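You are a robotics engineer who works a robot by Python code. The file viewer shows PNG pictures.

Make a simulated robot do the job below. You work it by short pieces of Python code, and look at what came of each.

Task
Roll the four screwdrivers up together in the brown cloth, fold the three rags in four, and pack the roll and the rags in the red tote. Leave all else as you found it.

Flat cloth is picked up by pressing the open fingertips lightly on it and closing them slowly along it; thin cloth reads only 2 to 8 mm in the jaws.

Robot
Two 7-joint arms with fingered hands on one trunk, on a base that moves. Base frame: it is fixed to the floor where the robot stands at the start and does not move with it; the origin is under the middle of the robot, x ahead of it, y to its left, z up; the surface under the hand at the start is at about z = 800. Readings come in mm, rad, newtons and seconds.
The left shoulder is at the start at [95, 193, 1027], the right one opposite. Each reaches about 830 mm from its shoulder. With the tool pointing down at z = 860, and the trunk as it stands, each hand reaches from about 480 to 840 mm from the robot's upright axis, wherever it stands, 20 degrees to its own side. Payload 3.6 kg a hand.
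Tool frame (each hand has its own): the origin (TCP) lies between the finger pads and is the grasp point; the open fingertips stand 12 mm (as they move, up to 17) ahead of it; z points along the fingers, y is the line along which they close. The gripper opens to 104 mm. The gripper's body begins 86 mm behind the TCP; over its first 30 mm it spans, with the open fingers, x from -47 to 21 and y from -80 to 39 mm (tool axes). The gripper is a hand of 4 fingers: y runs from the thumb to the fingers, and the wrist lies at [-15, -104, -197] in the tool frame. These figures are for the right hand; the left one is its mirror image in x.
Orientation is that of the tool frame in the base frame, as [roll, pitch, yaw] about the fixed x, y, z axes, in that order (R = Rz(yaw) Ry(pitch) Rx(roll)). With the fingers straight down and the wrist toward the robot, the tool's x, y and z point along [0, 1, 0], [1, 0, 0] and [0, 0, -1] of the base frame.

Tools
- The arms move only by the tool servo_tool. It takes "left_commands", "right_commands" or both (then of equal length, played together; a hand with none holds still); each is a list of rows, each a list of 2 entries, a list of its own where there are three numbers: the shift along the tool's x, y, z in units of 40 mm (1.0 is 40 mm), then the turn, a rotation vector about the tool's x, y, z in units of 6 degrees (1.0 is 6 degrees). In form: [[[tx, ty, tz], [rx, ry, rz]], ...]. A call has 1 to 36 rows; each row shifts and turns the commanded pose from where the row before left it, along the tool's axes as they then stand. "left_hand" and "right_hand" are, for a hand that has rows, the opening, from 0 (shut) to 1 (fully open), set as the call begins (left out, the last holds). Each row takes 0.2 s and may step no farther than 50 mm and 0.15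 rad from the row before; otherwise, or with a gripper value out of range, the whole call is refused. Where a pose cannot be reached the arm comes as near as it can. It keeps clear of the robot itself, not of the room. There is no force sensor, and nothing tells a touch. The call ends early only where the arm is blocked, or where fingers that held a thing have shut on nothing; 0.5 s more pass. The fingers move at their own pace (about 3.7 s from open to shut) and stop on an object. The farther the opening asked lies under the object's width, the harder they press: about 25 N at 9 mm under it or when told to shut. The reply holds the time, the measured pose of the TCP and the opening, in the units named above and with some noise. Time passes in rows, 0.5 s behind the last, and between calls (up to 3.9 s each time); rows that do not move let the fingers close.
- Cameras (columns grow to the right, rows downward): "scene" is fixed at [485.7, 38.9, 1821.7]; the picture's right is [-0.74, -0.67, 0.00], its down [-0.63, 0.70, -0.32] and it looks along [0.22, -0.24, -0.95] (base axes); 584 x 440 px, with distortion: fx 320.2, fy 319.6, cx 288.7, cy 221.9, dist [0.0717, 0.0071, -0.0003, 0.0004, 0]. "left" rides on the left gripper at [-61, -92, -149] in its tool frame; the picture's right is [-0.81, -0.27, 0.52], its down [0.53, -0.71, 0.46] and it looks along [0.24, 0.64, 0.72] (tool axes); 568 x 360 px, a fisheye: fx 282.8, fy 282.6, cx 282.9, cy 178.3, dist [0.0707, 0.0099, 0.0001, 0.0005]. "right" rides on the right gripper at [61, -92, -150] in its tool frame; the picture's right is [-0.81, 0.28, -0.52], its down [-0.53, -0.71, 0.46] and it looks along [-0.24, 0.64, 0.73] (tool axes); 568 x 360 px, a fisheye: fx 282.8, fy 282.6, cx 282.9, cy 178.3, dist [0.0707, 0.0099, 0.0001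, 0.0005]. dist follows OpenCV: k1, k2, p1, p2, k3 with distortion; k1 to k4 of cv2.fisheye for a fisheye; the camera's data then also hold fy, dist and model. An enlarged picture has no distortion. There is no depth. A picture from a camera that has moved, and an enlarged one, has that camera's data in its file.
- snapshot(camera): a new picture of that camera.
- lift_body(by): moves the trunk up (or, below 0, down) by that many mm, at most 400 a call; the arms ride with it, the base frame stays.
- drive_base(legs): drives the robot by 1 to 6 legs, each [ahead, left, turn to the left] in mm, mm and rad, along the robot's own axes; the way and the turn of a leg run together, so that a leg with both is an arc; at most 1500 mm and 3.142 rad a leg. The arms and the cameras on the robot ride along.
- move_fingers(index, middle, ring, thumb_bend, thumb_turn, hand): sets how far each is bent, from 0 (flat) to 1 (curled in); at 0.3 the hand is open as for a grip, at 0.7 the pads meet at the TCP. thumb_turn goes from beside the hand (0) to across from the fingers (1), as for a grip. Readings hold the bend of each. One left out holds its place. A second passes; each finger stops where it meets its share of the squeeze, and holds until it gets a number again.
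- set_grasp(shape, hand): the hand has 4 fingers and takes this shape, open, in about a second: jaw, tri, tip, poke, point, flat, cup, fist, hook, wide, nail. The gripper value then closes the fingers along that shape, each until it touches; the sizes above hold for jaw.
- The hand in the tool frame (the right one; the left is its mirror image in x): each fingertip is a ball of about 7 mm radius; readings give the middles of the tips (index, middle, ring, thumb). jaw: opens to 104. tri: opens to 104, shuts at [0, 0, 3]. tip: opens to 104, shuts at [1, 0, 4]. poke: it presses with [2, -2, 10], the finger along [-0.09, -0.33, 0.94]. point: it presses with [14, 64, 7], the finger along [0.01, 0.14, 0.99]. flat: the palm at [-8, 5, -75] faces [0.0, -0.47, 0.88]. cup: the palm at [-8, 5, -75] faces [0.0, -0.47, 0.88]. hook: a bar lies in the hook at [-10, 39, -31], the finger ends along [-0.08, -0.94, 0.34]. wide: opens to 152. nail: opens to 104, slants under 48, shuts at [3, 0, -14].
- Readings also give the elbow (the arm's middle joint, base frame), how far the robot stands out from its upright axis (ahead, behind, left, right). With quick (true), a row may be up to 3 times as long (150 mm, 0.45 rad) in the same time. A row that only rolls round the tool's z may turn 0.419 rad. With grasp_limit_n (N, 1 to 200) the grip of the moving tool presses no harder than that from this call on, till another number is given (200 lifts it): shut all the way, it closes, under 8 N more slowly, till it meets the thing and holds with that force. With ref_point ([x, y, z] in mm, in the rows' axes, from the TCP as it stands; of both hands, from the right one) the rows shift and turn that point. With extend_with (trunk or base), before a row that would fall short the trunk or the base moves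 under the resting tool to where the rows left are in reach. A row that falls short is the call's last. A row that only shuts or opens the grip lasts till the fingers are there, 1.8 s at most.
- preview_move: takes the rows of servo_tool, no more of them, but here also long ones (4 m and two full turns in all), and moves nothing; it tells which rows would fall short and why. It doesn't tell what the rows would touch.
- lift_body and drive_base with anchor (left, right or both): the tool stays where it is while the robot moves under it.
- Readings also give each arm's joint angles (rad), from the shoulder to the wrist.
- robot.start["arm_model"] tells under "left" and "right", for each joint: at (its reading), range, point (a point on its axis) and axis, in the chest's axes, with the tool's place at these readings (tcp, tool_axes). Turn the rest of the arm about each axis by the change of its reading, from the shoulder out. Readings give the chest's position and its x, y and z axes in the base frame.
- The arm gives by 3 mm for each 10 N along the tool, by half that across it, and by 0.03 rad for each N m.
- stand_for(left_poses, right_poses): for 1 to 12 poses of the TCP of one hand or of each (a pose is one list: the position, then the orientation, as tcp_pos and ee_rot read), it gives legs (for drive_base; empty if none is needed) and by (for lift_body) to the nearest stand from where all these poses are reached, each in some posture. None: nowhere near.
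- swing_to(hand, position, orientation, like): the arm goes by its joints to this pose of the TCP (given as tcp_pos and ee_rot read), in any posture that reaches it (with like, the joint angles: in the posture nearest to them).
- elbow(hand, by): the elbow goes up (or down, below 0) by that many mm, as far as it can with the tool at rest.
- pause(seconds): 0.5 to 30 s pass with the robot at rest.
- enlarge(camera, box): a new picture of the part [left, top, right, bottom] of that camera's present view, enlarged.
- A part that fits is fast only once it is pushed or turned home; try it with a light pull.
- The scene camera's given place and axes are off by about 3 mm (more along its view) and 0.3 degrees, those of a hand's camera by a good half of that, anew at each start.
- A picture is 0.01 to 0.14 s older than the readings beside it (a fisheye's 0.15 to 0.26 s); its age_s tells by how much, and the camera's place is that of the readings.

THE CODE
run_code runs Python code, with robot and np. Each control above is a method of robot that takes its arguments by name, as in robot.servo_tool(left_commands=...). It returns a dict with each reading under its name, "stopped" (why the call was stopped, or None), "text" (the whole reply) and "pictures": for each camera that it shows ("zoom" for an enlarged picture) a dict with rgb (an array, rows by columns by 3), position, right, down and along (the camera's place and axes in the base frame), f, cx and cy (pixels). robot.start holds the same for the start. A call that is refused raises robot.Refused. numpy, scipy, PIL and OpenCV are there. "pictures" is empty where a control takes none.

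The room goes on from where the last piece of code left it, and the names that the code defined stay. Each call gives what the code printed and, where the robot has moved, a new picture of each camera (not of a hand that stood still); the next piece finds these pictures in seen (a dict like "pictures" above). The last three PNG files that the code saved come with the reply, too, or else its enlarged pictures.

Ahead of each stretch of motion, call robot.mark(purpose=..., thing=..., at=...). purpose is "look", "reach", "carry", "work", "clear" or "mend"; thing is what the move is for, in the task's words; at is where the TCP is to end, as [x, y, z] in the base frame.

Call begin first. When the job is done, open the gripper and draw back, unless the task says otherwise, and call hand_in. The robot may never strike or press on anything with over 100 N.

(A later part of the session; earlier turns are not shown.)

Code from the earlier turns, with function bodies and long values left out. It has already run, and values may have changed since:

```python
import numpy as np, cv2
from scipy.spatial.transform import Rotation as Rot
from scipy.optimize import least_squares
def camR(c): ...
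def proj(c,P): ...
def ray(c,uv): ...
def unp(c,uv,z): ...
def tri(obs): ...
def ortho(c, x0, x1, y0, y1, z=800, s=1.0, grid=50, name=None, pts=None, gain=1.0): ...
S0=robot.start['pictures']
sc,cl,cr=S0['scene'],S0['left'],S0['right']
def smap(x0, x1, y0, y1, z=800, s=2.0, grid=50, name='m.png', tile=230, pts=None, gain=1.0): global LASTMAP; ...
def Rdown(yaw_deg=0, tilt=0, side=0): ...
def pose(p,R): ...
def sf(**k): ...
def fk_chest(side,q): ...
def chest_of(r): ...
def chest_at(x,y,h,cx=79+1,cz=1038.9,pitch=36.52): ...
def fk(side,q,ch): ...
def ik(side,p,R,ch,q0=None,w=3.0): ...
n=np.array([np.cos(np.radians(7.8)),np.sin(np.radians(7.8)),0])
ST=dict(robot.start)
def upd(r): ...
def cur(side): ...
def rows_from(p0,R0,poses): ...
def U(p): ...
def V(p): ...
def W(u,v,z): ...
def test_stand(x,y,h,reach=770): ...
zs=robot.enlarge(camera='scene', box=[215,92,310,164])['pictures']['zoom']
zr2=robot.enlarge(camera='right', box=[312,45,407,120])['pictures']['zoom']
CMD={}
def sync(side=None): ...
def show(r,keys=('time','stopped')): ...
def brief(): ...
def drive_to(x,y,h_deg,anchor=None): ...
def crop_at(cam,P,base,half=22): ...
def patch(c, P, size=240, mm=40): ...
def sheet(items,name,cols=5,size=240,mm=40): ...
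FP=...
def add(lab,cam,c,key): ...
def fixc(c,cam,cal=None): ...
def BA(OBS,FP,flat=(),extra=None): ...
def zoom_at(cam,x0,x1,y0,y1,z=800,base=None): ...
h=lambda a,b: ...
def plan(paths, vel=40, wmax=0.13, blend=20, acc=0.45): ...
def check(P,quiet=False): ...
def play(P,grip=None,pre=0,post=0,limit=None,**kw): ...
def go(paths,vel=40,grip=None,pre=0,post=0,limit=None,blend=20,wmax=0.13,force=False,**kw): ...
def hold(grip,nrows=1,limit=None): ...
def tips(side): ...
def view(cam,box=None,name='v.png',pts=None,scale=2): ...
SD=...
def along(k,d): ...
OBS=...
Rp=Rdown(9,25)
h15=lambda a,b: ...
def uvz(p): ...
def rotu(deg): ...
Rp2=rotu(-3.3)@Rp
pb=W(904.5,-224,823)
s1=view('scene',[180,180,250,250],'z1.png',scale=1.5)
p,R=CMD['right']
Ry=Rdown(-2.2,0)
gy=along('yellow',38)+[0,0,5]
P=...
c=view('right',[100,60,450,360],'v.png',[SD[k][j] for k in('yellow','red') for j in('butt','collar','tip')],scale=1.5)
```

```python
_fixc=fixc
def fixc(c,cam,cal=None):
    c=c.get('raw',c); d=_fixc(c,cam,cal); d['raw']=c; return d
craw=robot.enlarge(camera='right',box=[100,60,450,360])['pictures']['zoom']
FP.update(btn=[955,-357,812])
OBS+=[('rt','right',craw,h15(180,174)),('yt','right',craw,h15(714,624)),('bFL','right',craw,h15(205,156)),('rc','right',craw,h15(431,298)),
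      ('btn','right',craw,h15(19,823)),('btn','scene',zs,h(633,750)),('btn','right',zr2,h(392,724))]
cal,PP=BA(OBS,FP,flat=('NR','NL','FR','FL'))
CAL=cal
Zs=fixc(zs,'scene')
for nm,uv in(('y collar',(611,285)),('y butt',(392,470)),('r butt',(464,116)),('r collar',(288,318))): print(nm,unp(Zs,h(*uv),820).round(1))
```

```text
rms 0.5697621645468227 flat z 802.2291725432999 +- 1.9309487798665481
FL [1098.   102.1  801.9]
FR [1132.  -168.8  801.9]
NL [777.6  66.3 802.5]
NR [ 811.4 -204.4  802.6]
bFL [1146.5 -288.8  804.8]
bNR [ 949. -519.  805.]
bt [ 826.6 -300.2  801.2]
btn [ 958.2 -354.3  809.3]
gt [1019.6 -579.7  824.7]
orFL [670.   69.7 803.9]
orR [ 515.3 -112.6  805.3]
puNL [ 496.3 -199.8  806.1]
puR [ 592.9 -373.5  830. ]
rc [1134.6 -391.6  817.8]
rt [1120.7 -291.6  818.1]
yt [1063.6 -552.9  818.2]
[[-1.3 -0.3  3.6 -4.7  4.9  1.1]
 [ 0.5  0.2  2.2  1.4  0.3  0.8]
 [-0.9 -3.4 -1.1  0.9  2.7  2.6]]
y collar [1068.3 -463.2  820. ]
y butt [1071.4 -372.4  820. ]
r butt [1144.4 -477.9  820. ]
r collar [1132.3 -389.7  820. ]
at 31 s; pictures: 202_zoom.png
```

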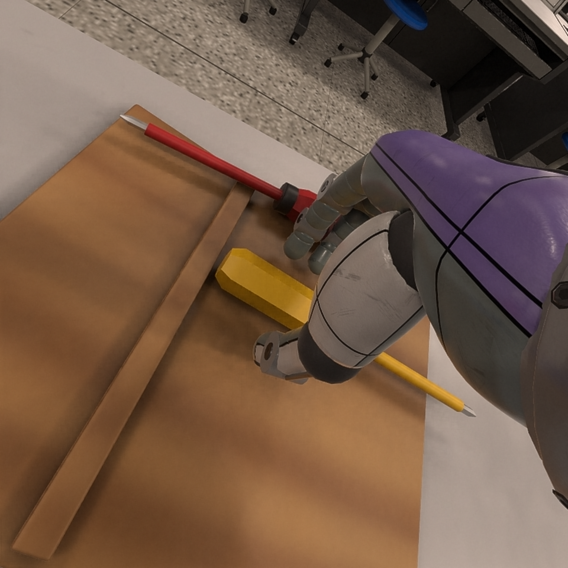

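```python
def stand_of(cam,c):
    if cam=='scene': return None
    if 'stand' in c: return c['stand']
    p=np.asarray(c['position'])
    if np.allclose(p,S0[cam]['position'],atol=2): return 0
    if np.allclose(p,craw['position'],atol=2): return 2
    return 1
OB2=[(k,cam,c,uv,stand_of(cam,c)) for k,cam,c,uv in OBS]
STANDS={0:(-1,-0.3),1:(194.3,-381),2:(188.7,-414.3)}
def BA2(OB,ref,flat=('NR','NL','FR','FL'),sig=(3,3,4),zfix=None):
    keys=sorted(set(o[0] for o in OB)); st=[s for s in sorted(set(o[4] for o in OB if o[4] is not None)) if s!=ref]; n0=19+3*len(st); sc_=np.array([1,1,1,1e-3,1e-3,1e-3])
    def unpack(x): return {'scene':x[0:6]*sc_,'left':x[6:12]*sc_,'right':x[12:18]*sc_},{s:x[19+3*i:22+3*i] for i,s in enumerate(st)},{k:x[n0+3*i:n0+3+3*i] for i,k in enumerate(keys)}
    rays=[(camR(c),camR(c)@ray(c,uv)) for k,cam,c,uv,s in OB]
    def f(x):
        cal,so,P=unpack(x); res=[]; Rc={k:Rot.from_rotvec(cal[k][3:]).as_matrix() for k in cal}
        for (k,cam,c,uv,s),(R,vc) in zip(OB,rays):
            o=np.asarray(c['position'])+R.T@cal[cam][:3]; v=(Rc[cam]@R).T@vc
            if s in so:
                a=so[s][2]*1e-3; Rz=np.array([[np.cos(a),-np.sin(a),0],[np.sin(a),np.cos(a),0],[0,0,1]]); b=np.r_[STANDS[s],0]
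                o=b+Rz@(o-b)+np.r_[so[s][:2],0]; v=Rz@v
            d=P[k]-o; res+=list(np.cross(v,d)/(0.5+0.0008*np.linalg.norm(d)))
        res+=list(x[0:6]/[4,4,5,5,5,5])+list(x[6:12]/[1.8,1.8,2.5,3,3,3])+list(x[12:18]/[1.8,1.8,2.5,3,3,3])
        for s in so: res+=list(so[s]/sig)
        res+=[(P[k][2]-x[18])/0.7 for k in flat]
        if zfix: res+=[(x[18]-zfix)/0.5]
        return np.array(res)
    x0=np.r_[np.zeros(18),802,np.zeros(3*len(st)),np.concatenate([FP[k] for k in keys])]
    s=least_squares(f,x0); cal,so,P=unpack(s.x); C=np.linalg.inv(s.jac.T@s.jac)
    print('rms',np.sqrt(np.mean(s.fun[:3*len(OB)]**2)).round(3),'flat z',s.x[18].round(1),'+-',np.sqrt(C[18,18]).round(1),{k:v.round(1) for k,v in so.items()})
    print({k:P[k].round(1).tolist() for k in keys}); print(s.x[:18].reshape(3,6).round(1))
    return cal,P
cal,PP=BA2(OB2,2); CAL=cal
Zs=fixc(zs,'scene')
for nm,uv in(('y collar',(611,285)),('y butt',(392,470)),('r butt',(464,116)),('r collar',(288,318))): print(nm,unp(Zs,h(*uv),820).round(1))
```

```text
rms 0.306 flat z 799.2 +- 2.3 {0: array([-6.2,  1.5,  1. ]), 1: array([-5.1,  0.6,  0.3])}
{'FL': [1097.9, 103.1, 799.0], 'FR': [1131.8, -170.5, 798.9], 'NL': [774.5, 67.4, 799.4], 'NR': [808.3, -206.0, 799.5], 'bFL': [1144.2, -291.1, 803.2], 'bNR': [940.2, -518.4, 812.8], 'bt': [823.3, -302.8, 798.4], 'btn': [955.6, -357.2, 807.0], 'gt': [1024.0, -593.3, 809.0], 'orFL': [666.0, 71.0, 800.3], 'orR': [509.2, -113.2, 801.9], 'puNL': [490.1, -201.3, 802.0], 'puR': [587.4, -376.5, 827.1], 'rc': [1132.1, -394.5, 816.2], 'rt': [1118.3, -293.8, 816.5], 'yt': [1061.5, -557.6, 816.4]}
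[[-0.   0.7 -3.9 -3.4  2.2 -0.3]
 [ 0.9  0.2  1.6  0.2 -0.5 -0.3]
 [ 0.4  0.1 -1.6  0.8  0.6  1.5]]
y collar [1064.7 -466.1  820. ]
y butt [1068.  -374.7  820. ]
r butt [1141.2 -480.9  820. ]
r collar [1129.1 -392.1  820. ]
at 31 s; pictures: none, as the robot has not moved
```

```python
p,R=CMD['right']
r=play({'right':[(p+[-1.5,0,-0.5],R),(p+[-2.5,0,-1],R)]},grip={'right':0.1},post=3,limit=15); print(ST['right_finger_gap'],ST['right_fingertips'])
p,R=CMD['right']
Rp=Rdown(10.5,25); py=W(881,-121,822)
robot.mark(purpose='carry',thing='yellow screwdriver',at=list(py))
r=go({'right':[(p+[-4,0,45],R),((p+py)/2+[-20,0,68],Rdown(5,12)),(py+[-8,-2,35],Rp)]},vel=[18,42,35],blend=25); brief(); print(ST['right_fingertips'])
c=view('right',[150,100,450,360],'z2.png',scale=1.5)
s1=view('scene',[170,185,250,255],'z1.png',scale=1.5)
```

```text
19.7 [[5.5, 15.3, 3.8], [-10.6, 15.3, 3.8], [-27.3, 14.8, 0.0], [-0.2, -15.8, 2.3]]
16 rows: every row is in reach
left p [ 339.8  136.1 1000.1] uv 355.1 88.7 err [ 0.1 -0.1  0. ] rot 0.0 gap 103.8 q [2.353, 0.768, -1.183, 1.918, 1.246, -1.71, 1.056] el [14.0, 71.0, 1074.0]
right p [880.8  -2.3 856.9] uv 872.3 -121.8 err [-0.5  0.  -0.1] rot 0.15 gap 19.4 q [1.618, 0.693, -0.716, 1.461, 0.014, -1.548, 1.155] el [672.0, -324.0, 906.0]
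t 36.4 base [188.7, -414.3, 1.05] chest [226.5, -343.5, 1039.6]
[[4.5, 14.7, 3.8], [-10.4, 15.5, 3.1], [-26.6, 13.9, -0.5], [-0.2, -17.0, 2.7]]
at 37 s; pictures: scene, right, z2.png, z1.png
```

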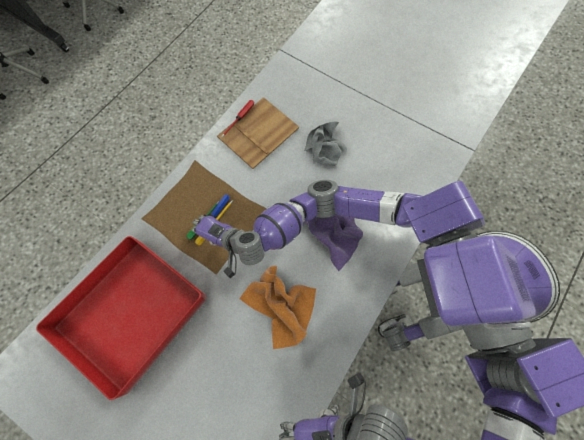

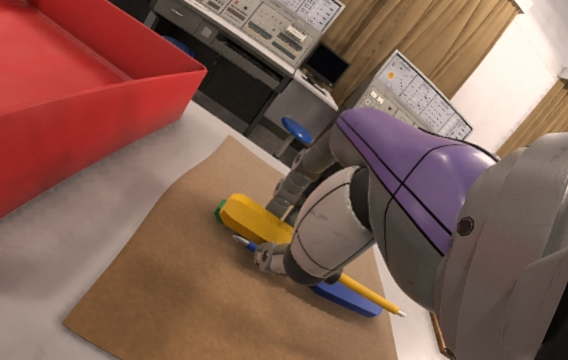

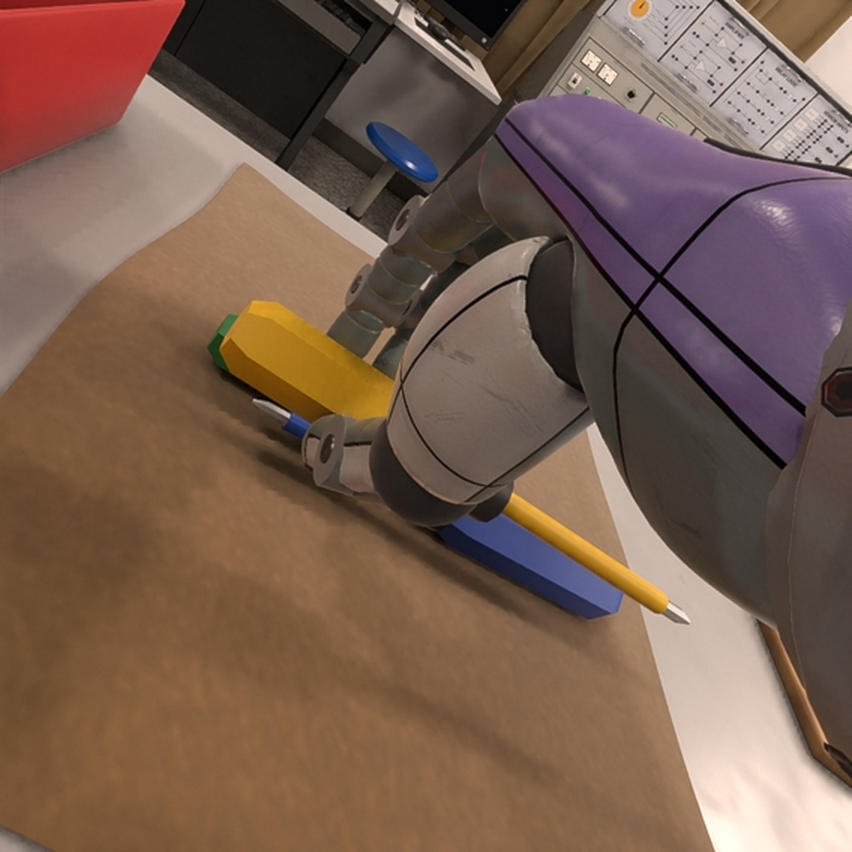

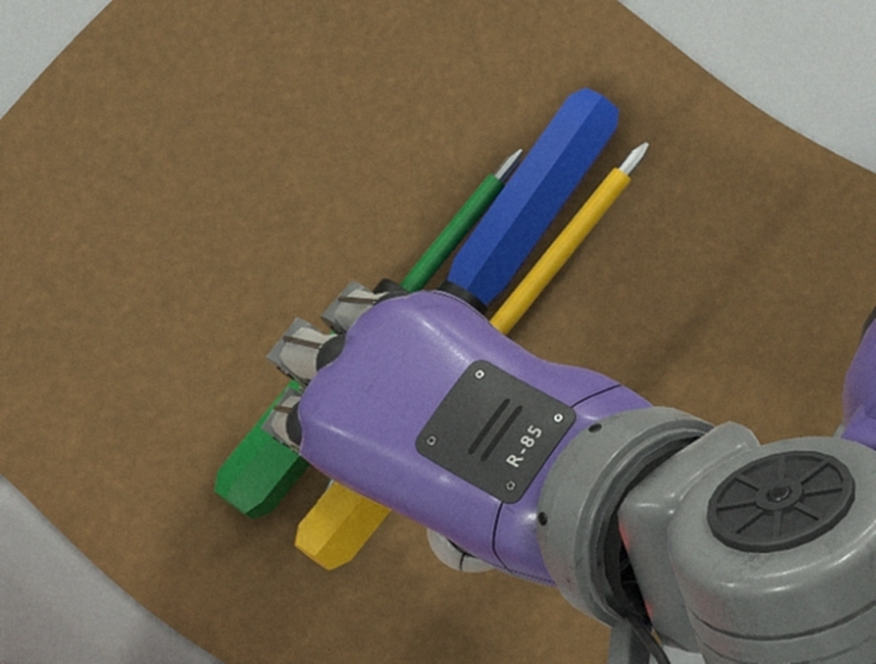

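```python
p,R=cur('right')
for nm,a,b in(('y tip',(648,143),(690,622)),('y butt',(307,553),(235,338)),('blue butt',(602,103),(612,598))):
    P_,e=tri([(s1,h15(*a)),(c,h15(*b))]); print(nm,uvz(P_),e,(R.T@(P_-p)).round(1))
print('blue tip',uvz(unp(c,h15(253,402),806)),uvz(unp(c,h15(253,402),811)),'green tip',uvz(unp(s1,h15(521,150),811)),'blue butt',uvz(unp(s1,h15(602,103),811)),'green butt',uvz(unp(s1,h15(230,503),811)))
```

```text
y tip [ 871.3 -260.1  851.1] [0.4, 0.4] [-138.1   -9.6    1.9]
y butt [875.6 -83.  848. ] [3.1, 3.1] [38.6  1.  10.3]
blue butt [ 907.3 -272.   816.7] [0.6, 0.6] [-151.8    8.    48.1]
blue tip [ 908.3 -108.8  806. ] [ 902.  -107.5  811. ] green tip [ 923.1 -242.   811. ] blue butt [ 910.2 -273.1  811. ] green butt [924.3 -80.7 811. ]
at 37 s; pictures: none, as the robot has not moved
```

```python
Rp2=rotu(1.0)@Rdown(12.9,25); py=W(883,-120,822.5)
r=go({'right':[(py+[-2,0,12],Rp2),(py,Rp2)]},vel=[15,8],blend=8); brief()
robot.mark(purpose='clear',thing='yellow screwdriver',at=list(py+[-20,0,50]))
r=hold({'right':0.32},1)
SD['red'].update(butt=np.array([1143.5,-485,817.]),collar=np.array([1131.3,-394,817.]),tip=np.array([1118.3,-293.8,817.]))
p,R=CMD['right']
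Rr=Rdown(7.5,16); gr=along('red',52)-Rr[:,2]*8.5; print(gr)
robot.mark(purpose='reach',thing='red screwdriver',at=list(gr))
P=plan({'right':[(p-R[:,2]*45,R),((p+gr)/2+[-35,0,70],Rdown(9,18)),(gr-Rr[:,2]*38,Rr)]},vel=[16,42,38],blend=25); 
print(check(P)); print(robot.preview_move(right_commands=rows_from(p,R,P['right']+[(gr,Rr)]))['text'])
r=play(P,grip={'right':0.40}); brief()
c=view('right',[100,60,450,360],'v.png',[SD[k][j] for k in('red',) for j in('butt','collar','tip')],scale=1.5)
smap(830,1000,-220,100,812,3,50,'m1.png')
s1=view('scene',[210,85,280,155],'z1.png',scale=1.5)
```

```text
4 rows: every row is in reach
left p [ 339.6  136.2 1000.1] uv 354.9 88.9 err [-0.1  0.   0. ] rot 0.0 gap 103.8 q [2.353, 0.77, -1.183, 1.918, 1.246, -1.71, 1.056] el [14.0, 71.0, 1074.0]
right p [891.2   1.1 822.1] uv 883.1 -119.9 err [ 0.1  0.2 -0.4] rot 0.22 gap 19.1 q [1.552, 0.702, -0.707, 1.419, 0.0, -1.421, 1.192] el [669.0, -333.0, 892.0]
t 37.7 base [188.7, -414.3, 1.05] chest [226.5, -343.3, 1039.5]
[1134.26751688 -433.76692101  825.17072442]
17 rows: every row is in reach
True
every row is in reach
right fingertips at the last pose, as now bent (base frame): [[1158.0, -425.0, 828.0], [1159.0, -442.0, 829.0], [1161.0, -458.0, 832.0], [1113.0, -437.0, 816.0]]
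left p [ 339.6  136.3 1000. ] uv 355.0 88.9 err [-0.1  0.1 -0.1] rot 0.0 gap 103.8 q [2.354, 0.77, -1.183, 1.916, 1.246, -1.71, 1.056] el [14.0, 71.0, 1074.0]
right p [1124.5 -435.2  862.4] uv 1055.0 -583.8 err [ 0.6 -0.1  0.7] rot 0.36 gap 42.3 q [1.161, 1.456, -0.298, 0.817, 1.108, -0.771, 0.293] el [693.0, -538.0, 1003.0]
t 42.9 base [188.7, -414.3, 1.05] chest [226.5, -343.2, 1039.4]
at 43 s; pictures: scene, right, v.png, m1.png, z1.png
```

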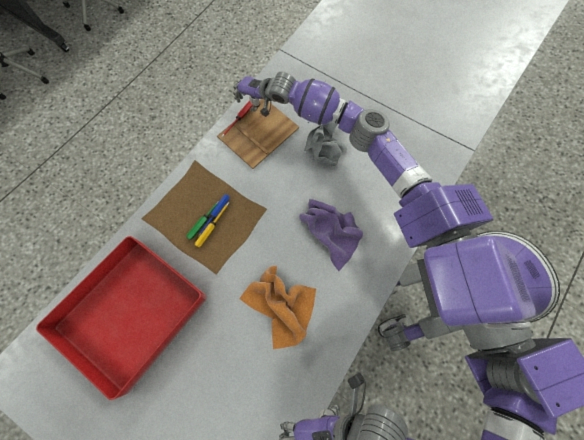

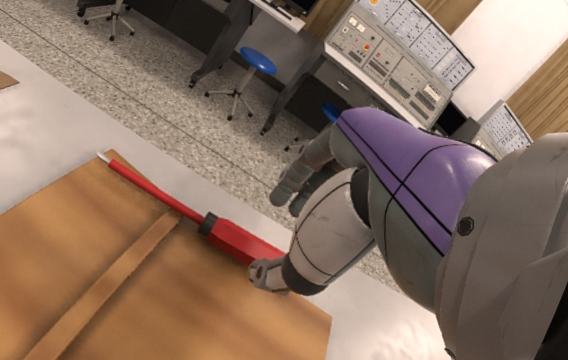

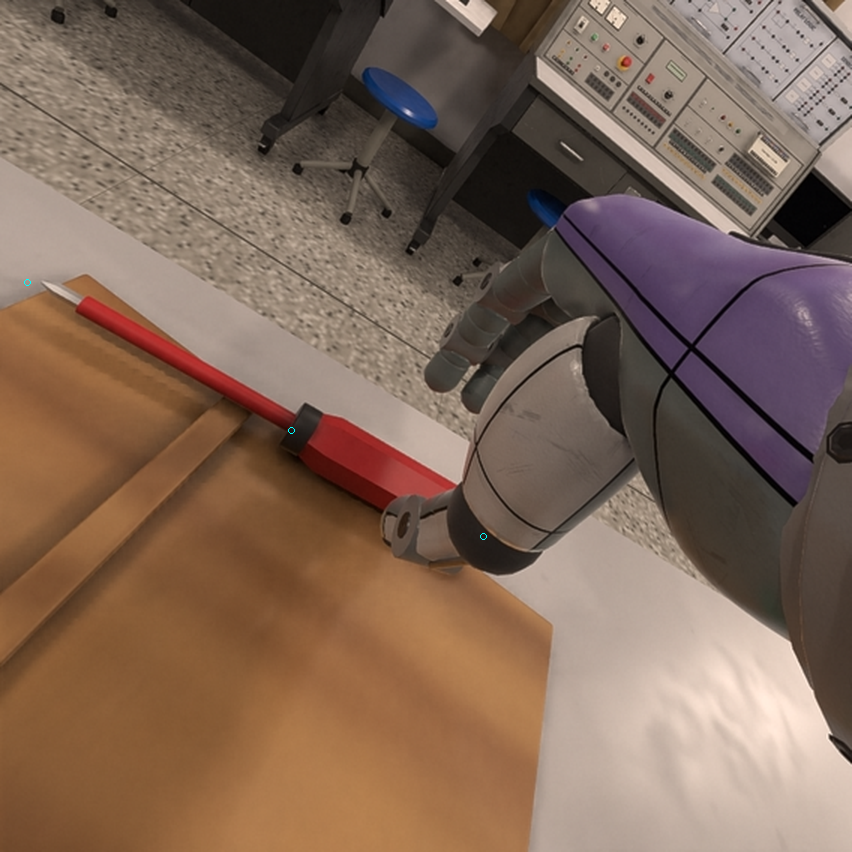

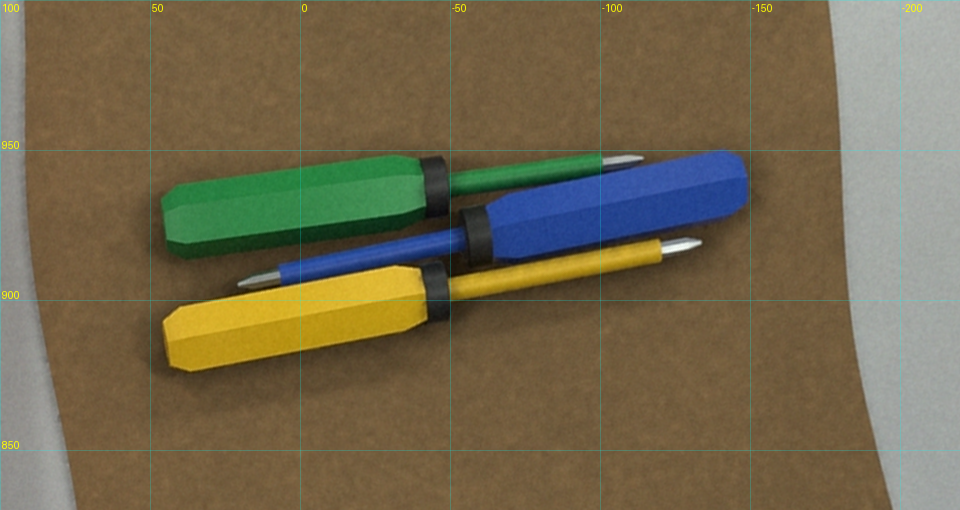

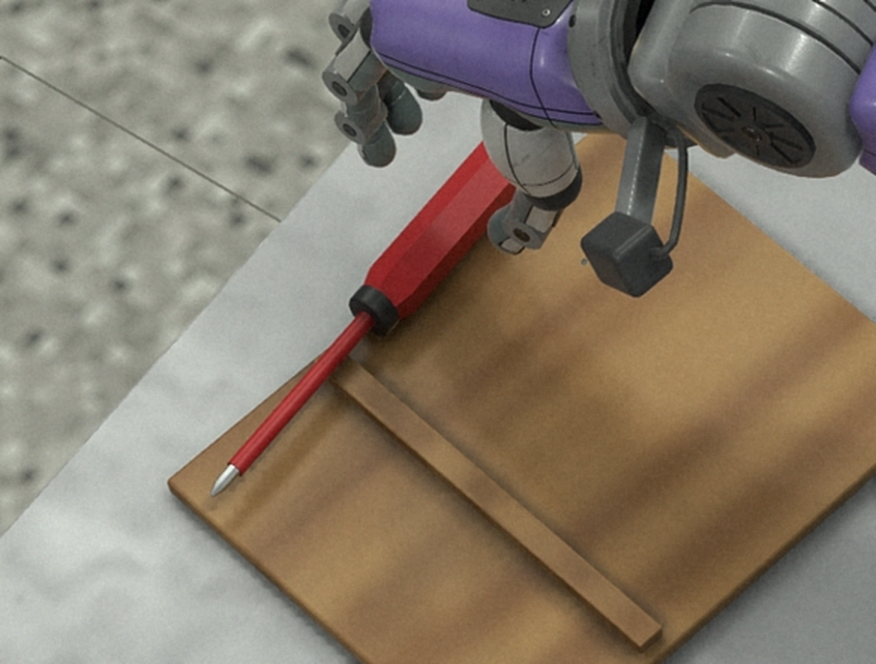

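```python
T=tips('right'); print(T.round(1)); print(((proj(s1,T)+0.5)*1.5-0.5).round())
cr3=c['raw']; cr3['stand']=2
FP.update(bFR=[1132,-528,808])
OB2+=[('rt','right',cr3,h15(43,283),2),('rc','right',cr3,h15(302,430),2),('bFL','right',cr3,h15(85,274),2),('bFR','right',cr3,h15(552,626),2),('bFR','scene',zs,h(597,66),None),('bFR','right',zr2,h(930,788),0),
      ('rt','scene',s1['raw'],h15(212,496),None),('rc','scene',s1['raw'],h15(375,310),None),('bFL','scene',s1['raw'],h15(167,483),None)]
cal,PP=BA2(OB2,2); CAL=cal
s1=fixc(s1,'scene'); c=fixc(c,'right'); print(((proj(s1,T)+0.5)*1.5-0.5).round())
print(unp(c,h15(302,430),PP['rc'][2]),unp(c,h15(43,283),PP['rt'][2]))
```

```text
[[1151.1 -425.6  865.9]
 [1153.9 -443.   865.8]
 [1153.8 -458.1  870.2]
 [1097.  -438.9  851.4]]
[[377. 145.]
 [405. 113.]
 [431.  81.]
 [509. 228.]]
rms 0.511 flat z 801.4 +- 2.0 {0: array([-5.8,  1.9,  0. ]), 1: array([-4. ,  0.3, -0.9])}
{'FL': [1100.9, 104.1, 801.2], 'FR': [1134.4, -170.1, 801.1], 'NL': [776.4, 68.7, 801.7], 'NR': [809.9, -205.1, 801.7], 'bFL': [1146.8, -290.4, 805.2], 'bFR': [1134.7, -532.2, 807.6], 'bNR': [941.1, -518.3, 815.4], 'bt': [824.9, -302.3, 800.3], 'btn': [956.0, -356.1, 810.0], 'gt': [1027.0, -595.5, 808.4], 'orFL': [668.0, 72.4, 801.8], 'orR': [510.4, -111.6, 803.8], 'puNL': [491.2, -200.0, 803.6], 'puR': [588.3, -375.9, 828.2], 'rc': [1135.0, -394.8, 817.5], 'rt': [1121.2, -293.2, 818.2], 'yt': [1062.4, -557.5, 818.4]}
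[[-0.2  1.1 -7.5 -4.5  3.6 -2.3]
 [-1.2 -0.2  0.9 -1.   1.1  0.1]
 [ 1.1 -1.9 -3.8  0.5  1.3  0.2]]
[[382. 153.]
 [409. 121.]
 [435.  89.]
 [513. 236.]]
[1135.78391269 -395.91541928  817.45274542] [1122.6617039  -294.0079458   818.16001893]
at 43 s; pictures: none, as the robot has not moved
```

```python
SD['red'].update(butt=np.array([1147,-486,818.]),collar=np.array([1135,-395,818.]),tip=np.array([1121.5,-293.5,818.]))
p,R=CMD['right']
for t_ in (12,14,16):
    Rr=Rdown(7.6,t_); gr=along('red',52)-Rr[:,2]*7
    P=plan({'right':[(gr-Rr[:,2]*20,Rr),(gr,Rr)]},vel=[12,9],blend=8)
    if check(P): break
print(t_,gr)
r=play(P); brief(); print(tips('right').round(1))
c=view('right',[130,100,430,360],'v.png',scale=1.5)
s1=view('scene',[210,85,280,155],'z1.png',scale=1.5)
```

```text
5 rows: every row is in reach
12 [1138.75911372 -434.63879053  824.84703321]
left p [ 339.1  136.3 1000.1] uv 354.5 89.0 err [-0.6  0.1  0. ] rot 0.0 gap 103.8 q [2.354, 0.768, -1.183, 1.916, 1.246, -1.71, 1.056] el [14.0, 71.0, 1074.0]
right p [1138.5 -434.7  826.5] uv 1069.0 -585.2 err [-0.3 -0.1  1.7] rot 0.26 gap 40.9 q [1.684, 1.218, -0.347, 0.382, 0.894, -0.805, -0.08] el [710.0, -468.0, 993.0]
t 45.0 base [188.7, -414.3, 1.05] chest [225.9, -343.3, 1039.4]
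[[1165.2 -425.   828.1]
 [1168.  -442.4  828. ]
 [1168.4 -457.5  832.5]
 [1112.1 -437.2  817.6]]
at 45 s; pictures: scene, right, v.png, z1.png
```

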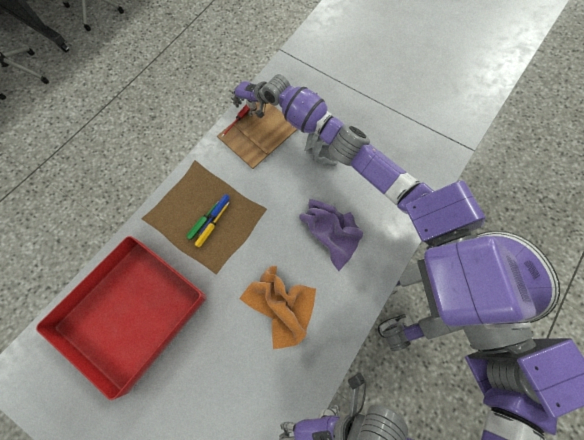

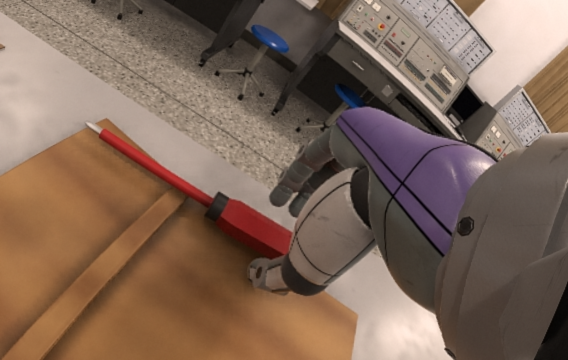

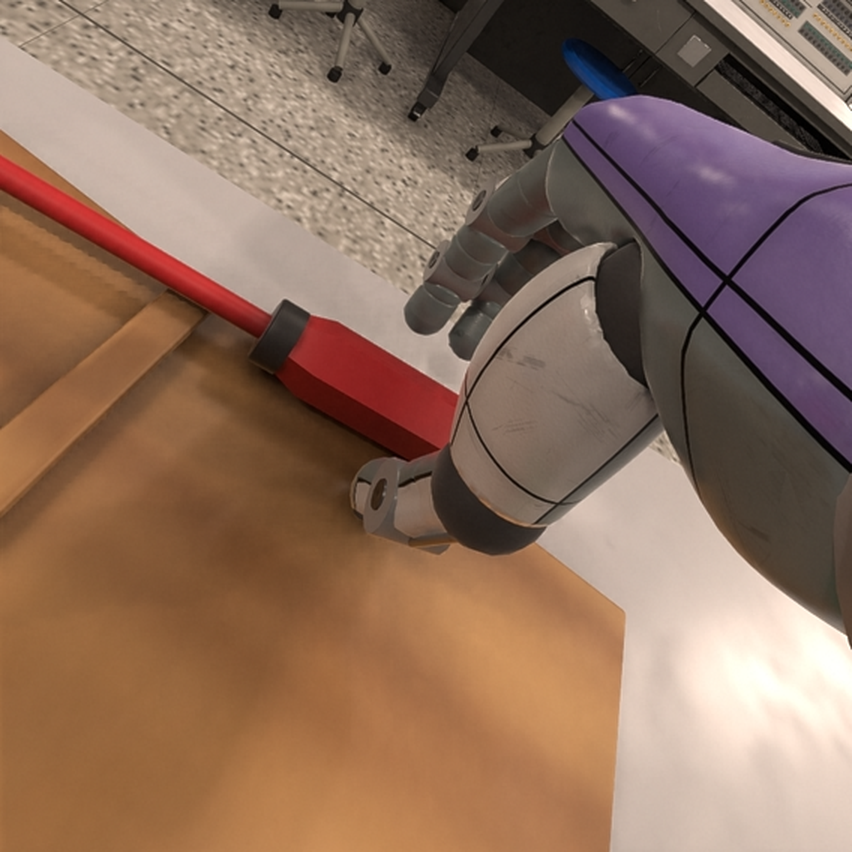

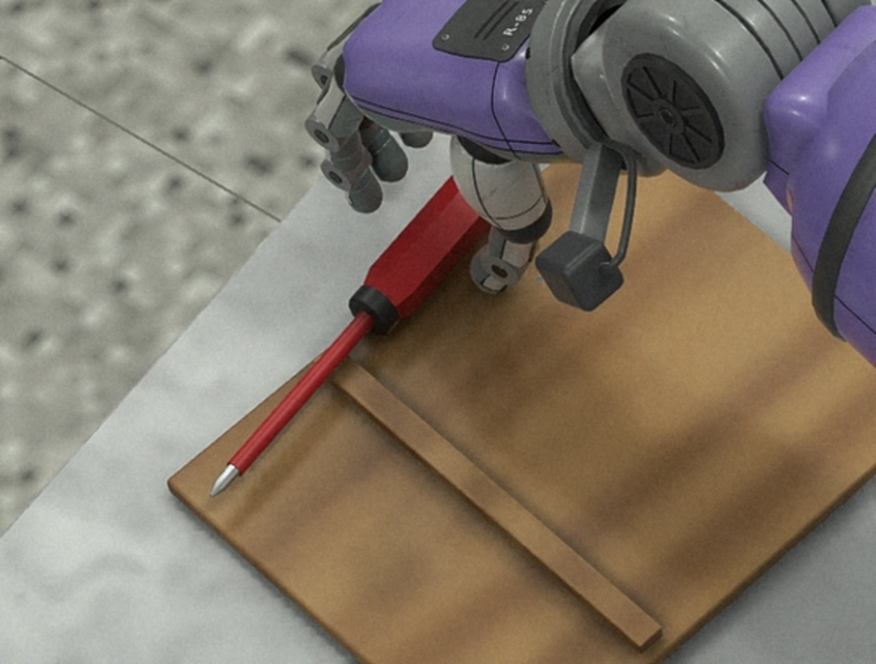

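```python
p,R=CMD['right']
r=play({'right':[(p+[-0.3,0,-0.3],R),(p+[-0.6,0,-1],R),(p+[-1,0,-1.5],R)]},grip={'right':0.1},post=2,limit=15); brief(); print(ST['right_fingertips'])
c=view('right',[130,100,430,360],'v.png',scale=1.5)
```

```text
left p [ 339.5  136.2 1000.1] uv 354.8 88.9 err [-0.2  0.   0. ] rot 0.0 gap 103.8 q [2.354, 0.768, -1.183, 1.916, 1.246, -1.71, 1.056] el [14.0, 71.0, 1074.0]
right p [1138.5 -434.9  823.6] uv 1068.9 -585.4 err [ 0.7 -0.3  0.3] rot 0.08 gap 20.6 q [1.648, 1.225, -0.339, 0.405, 0.906, -0.801, -0.063] el [709.0, -471.0, 990.0]
t 46.7 base [188.7, -414.3, 1.05] chest [226.4, -343.3, 1039.4]
[[6.6, 17.2, 4.1], [-11.3, 15.6, 3.8], [-27.7, 13.9, 0.4], [1.3, -15.2, 1.5]]
at 47 s; pictures: scene, right, v.png
```

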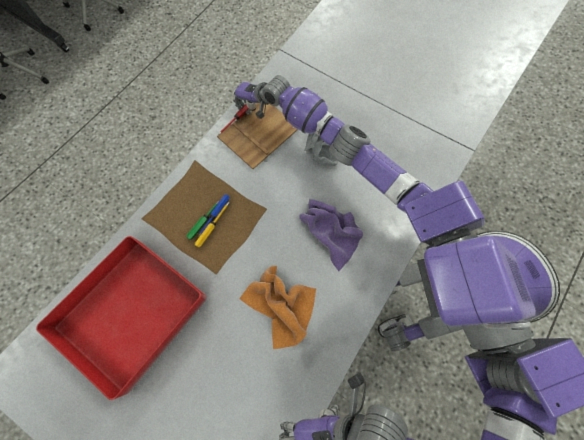

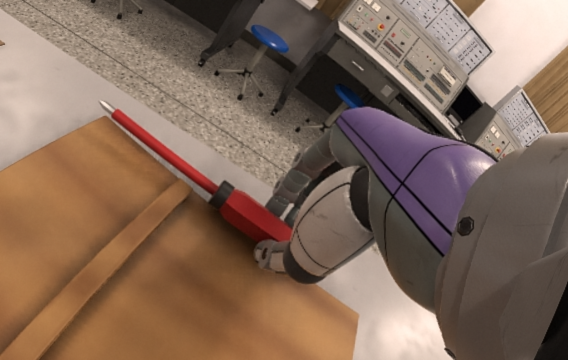

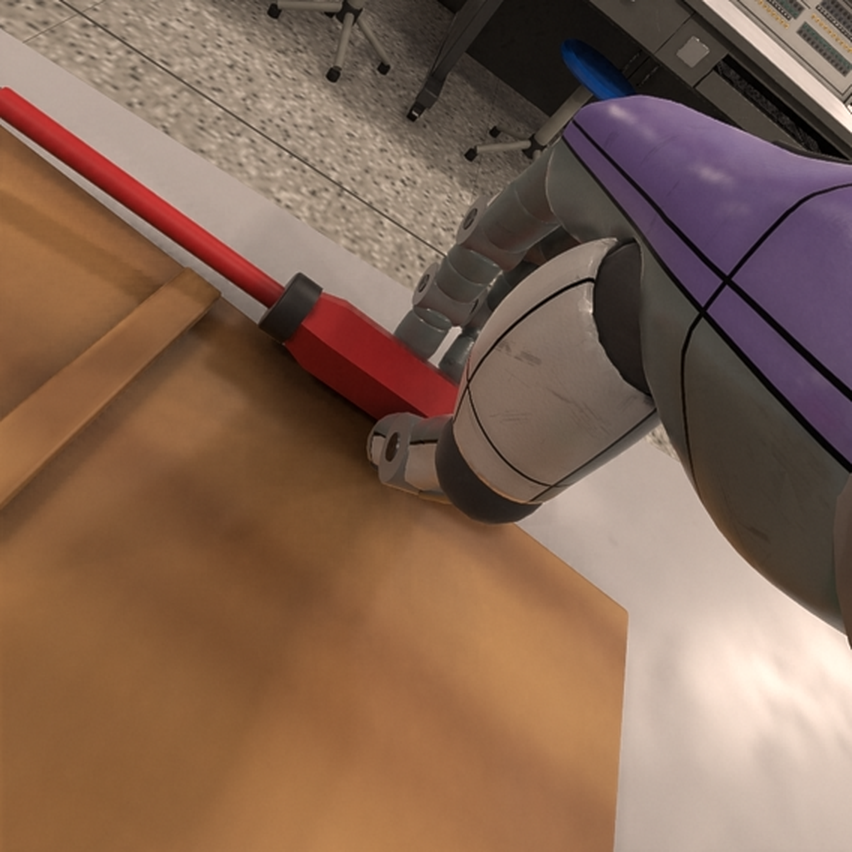

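```python
p,R=CMD['right']
Rp=Rdown(12.5,25); pr=W(869,-226,822.5)
robot.mark(purpose='carry',thing='red screwdriver',at=list(pr))
r=go({'right':[(p+[-10,0,42],R),((p+pr)/2+[-20,0,68],Rdown(10,20)),(pr+[-8,-2,35],Rp)]},vel=[15,42,35],blend=25); brief(); print(ST['right_fingertips'])
c=view('right',[70,70,400,340],'z2.png',scale=1.5)
s1=view('scene',[175,185,255,255],'z1.png',scale=1.5)
```

```text
15 rows: every row is in reach
left p [ 339.7  136.1 1000.2] uv 355.0 88.7 err [ 0.  -0.1  0.1] rot 0.0 gap 103.8 q [2.351, 0.77, -1.185, 1.918, 1.244, -1.709, 1.056] el [14.0, 71.0, 1074.0]
right p [ 883.4 -108.7  857.9] uv 860.5 -227.6 err [-0.2 -0.7  0.4] rot 0.45 gap 20.0 q [1.314, 1.014, -0.506, 1.848, 0.168, -1.553, 1.18] el [690.0, -439.0, 907.0]
t 50.2 base [188.7, -414.3, 1.05] chest [226.4, -343.5, 1040.3]
[[6.0, 16.2, 4.0], [-11.3, 15.6, 3.8], [-26.7, 14.2, -0.1], [-0.3, -15.9, 1.3]]
at 50 s; pictures: scene, right, z2.png, z1.png
```

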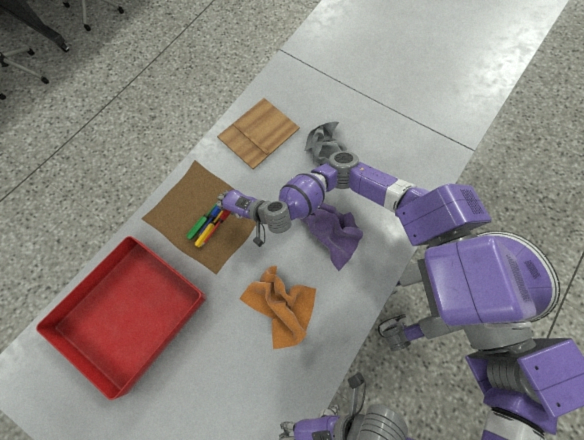

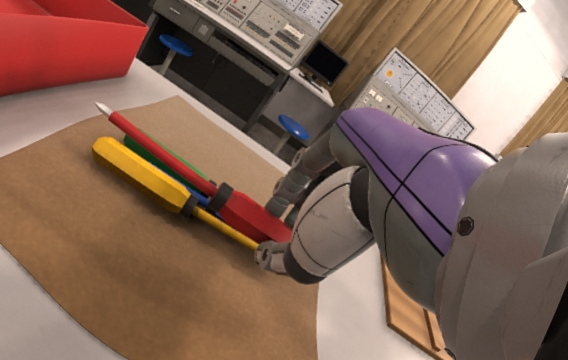

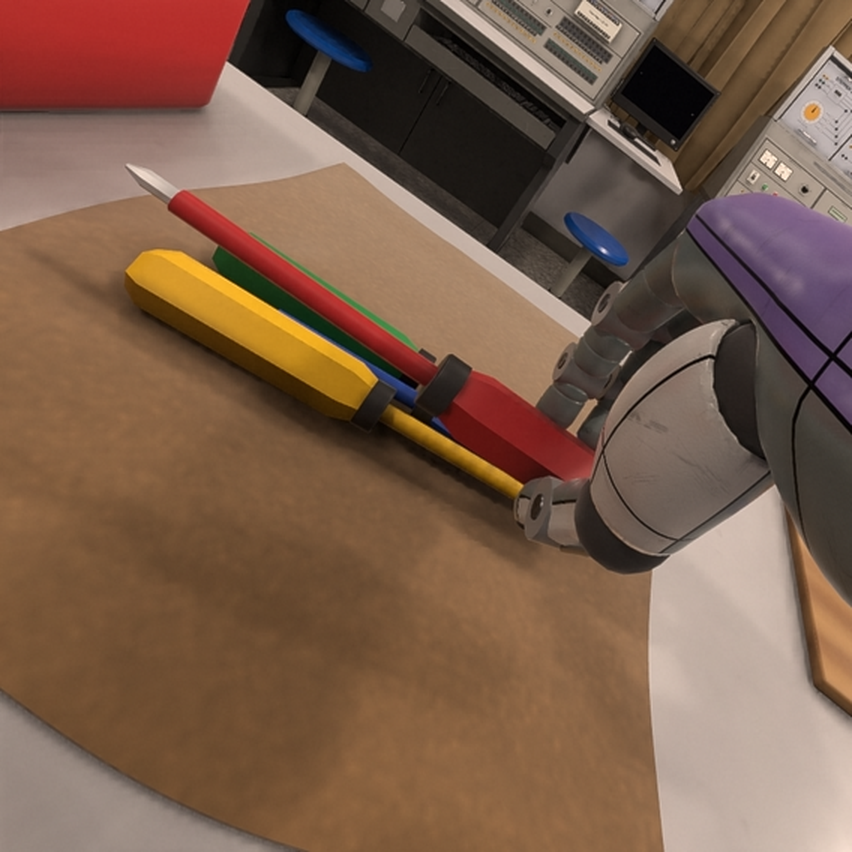

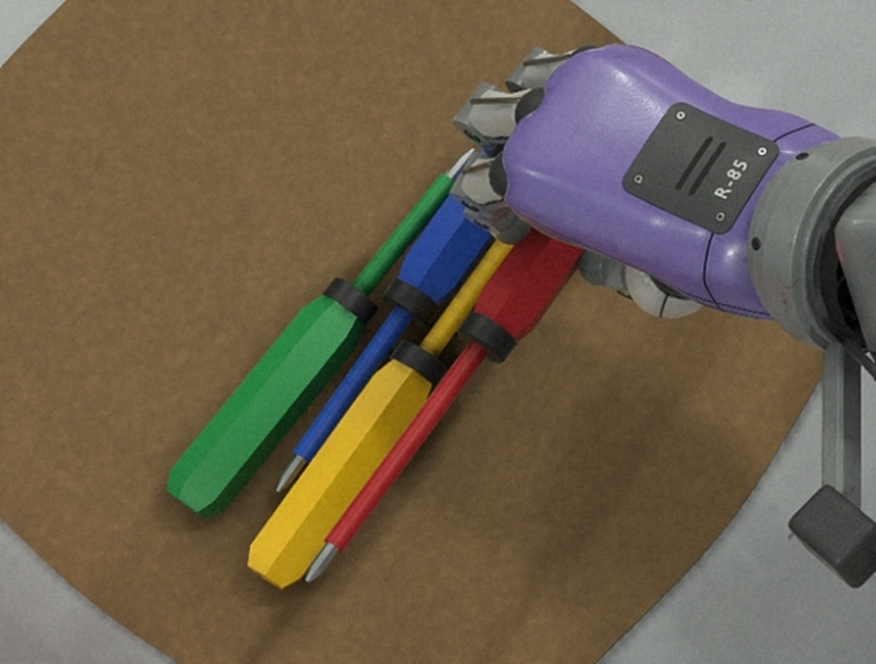

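```python
p,R=cur('right')
for nm,a,b in(('tip',(307,580),(126,165)),('collar',(487,337),(443,385)),('y collar',(420,363),(374,405)),('y butt',(263,572),(138,272))):
    P_,e=tri([(s1,h15(*a)),(c,h15(*b))]); print(nm,uvz(P_),e,(R.T@(P_-p)).round(1))
```

```text
tip [855.  -80.4 863.4] [0.9, 0.9] [147.1   8.8  -1.1]
collar [ 860.2 -181.7  857.4] [1.3, 1.3] [45.7  3.1  2.2]
y collar [ 890.8 -166.8  813.2] [0.3, 0.3] [57.6 13.2 55.8]
y butt [888.5 -75.6 809.7] [1.2, 1.2] [148.7  16.7  61.8]
at 50 s; pictures: none, as the robot has not moved
```

```python
Rp2=rotu(-3.4)@Rp; pr=W(872,-230,821.3)
r=go({'right':[(pr+[-2,0,12],Rp2),(pr,Rp2)]},vel=[15,8],blend=8); brief()
robot.mark(purpose='clear',thing='red screwdriver',at=list(pr+[-40,-30,70]))
r=hold({'right':0.32},1)
p,R=CMD['right']
r=go({'right':[(p-R[:,2]*40,R),(W(820,-285,900),Rdown(20,8))]},vel=[16,35]); brief()
smap(740,1150,-230,130,808,2.5,50,'m1.png')
```

```text
4 rows: every row is in reach
left p [ 339.6  136.2 1000.1] uv 354.9 88.9 err [-0.1  0.   0. ] rot 0.0 gap 103.8 q [2.353, 0.77, -1.185, 1.918, 1.246, -1.709, 1.056] el [14.0, 71.0, 1074.0]
right p [ 894.4 -109.9  821.5] uv 871.2 -230.3 err [-0.7 -0.4  0.2] rot 0.32 gap 20.0 q [1.3, 1.0, -0.571, 1.772, 0.124, -1.499, 1.18] el [687.0, -437.0, 900.0]
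t 52.0 base [188.7, -414.3, 1.05] chest [226.4, -343.4, 1039.9]
7 rows: every row is in reach
left p [ 339.6  136.2 1000. ] uv 354.9 88.9 err [-0.1  0.  -0.1] rot 0.0 gap 103.8 q [2.351, 0.77, -1.185, 1.918, 1.244, -1.709, 1.056] el [14.0, 71.0, 1074.0]
right p [ 851.  -171.6  900.9] uv 819.8 -285.5 err [-0.1 -0.5  0.9] rot 0.29 gap 33.6 q [1.3, 1.229, -0.295, 1.937, 0.726, -1.655, 0.995] el [700.0, -490.0, 957.0]
t 55.3 base [188.7, -414.3, 1.05] chest [226.3, -343.6, 1040.5]
at 55 s; pictures: scene, right, m1.png
```

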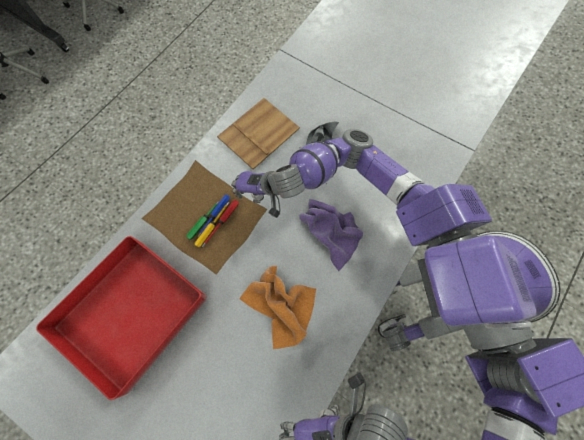

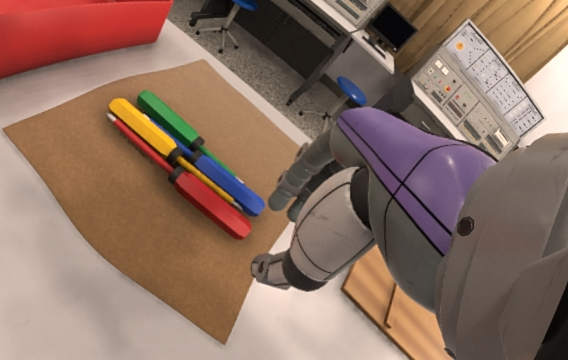

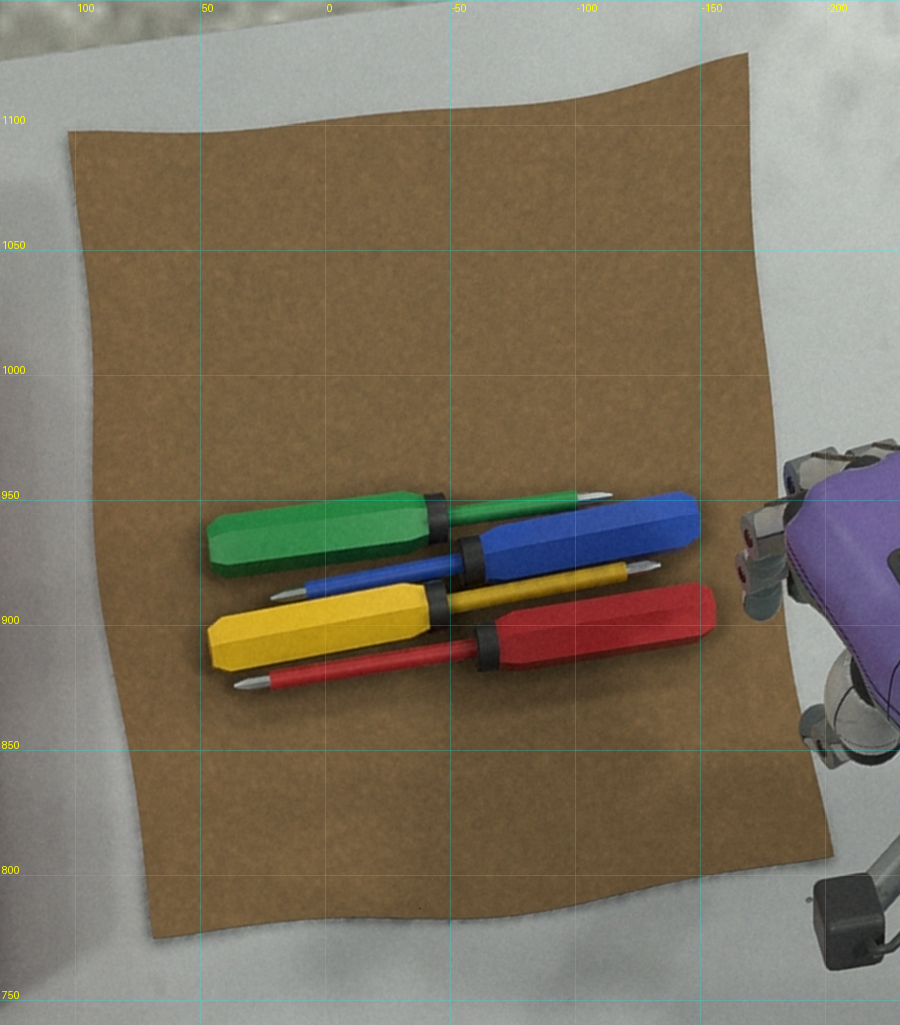

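```python
robot.mark(purpose='reach',thing='brown cloth',at=list(W(800,-271,811)))
o=W(152,-180,0)
r=drive_to(o[0],o[1],7.8,anchor='right'); brief(); print(U(ST['robot x, y, heading']),V(ST['robot x, y, heading']))
```

```text
leg [[136.781 228.281  -0.914]]
stopped: None wall 6.1
left p [ 703.6   55.3 1000.1] uv 704.6 -40.7 err [0. 0. 0.] rot 0.0 gap 103.8 q [2.351, 0.77, -1.185, 1.918, 1.244, -1.709, 1.056] el [456.0, 277.0, 1074.0]
right p [ 851.2 -176.5  900.3] uv 819.4 -290.4 err [0. 0. 0.] rot 0.0 gap 33.6 q [1.768, 0.466, -0.721, 1.628, 0.698, -1.513, 0.504] el [575.0, -420.0, 926.0]
t 63.4 base [173.3, -151.5, 0.127] chest [252.0, -142.2, 1040.4]
151.13569152990405 -173.61780653428866
at 63 s; pictures: scene, right, left
```

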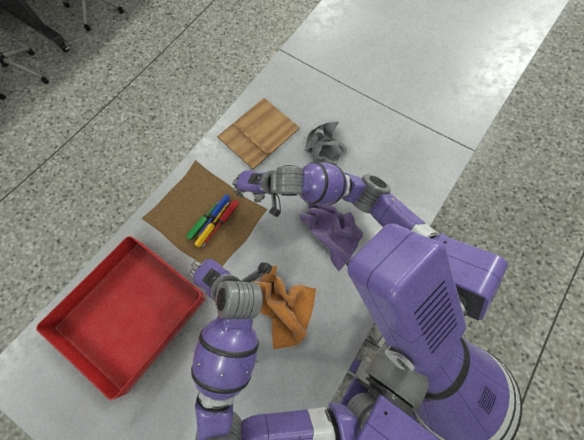

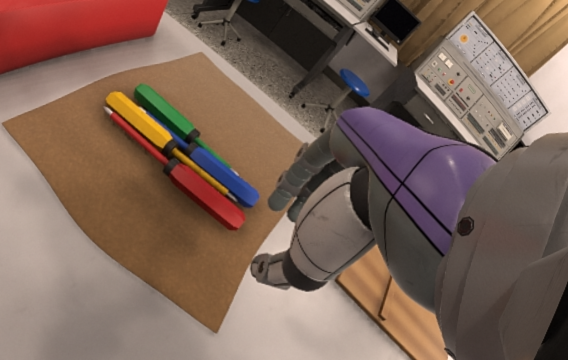

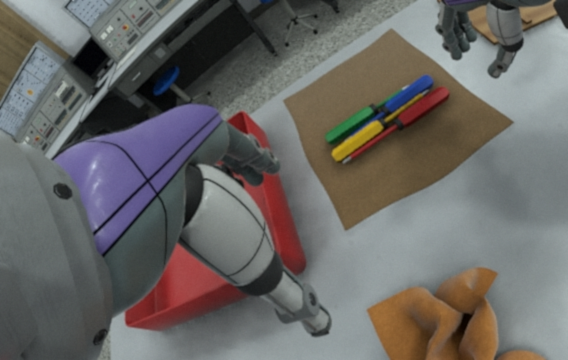

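```python
for k in PP: FP[k]=list(PP[k])
STANDS[3]=tuple(ST['robot x, y, heading'][:2])
S3=dict(seen); items=[]; meta=[]
for key in('NR','NL','FL'): add('R','right',crop_at('right',FP[key],S3['right'],35),key)
for key in('NR','NL','FR','FL','orFL'): add('L','left',crop_at('left',FP[key],S3['left'],35),key)
for key in('NR','NL','FR','FL'): add('S','scene',crop_at('scene',FP[key],sc,30),key)
items=[(a,fixc(c_,m[1]),P_) for (a,c_,P_),m in zip(items,meta)]
maps=sheet(items,'z1.png',cols=4,size=280,mm=50)
```

```text
at 63 s; pictures: z1.png
```

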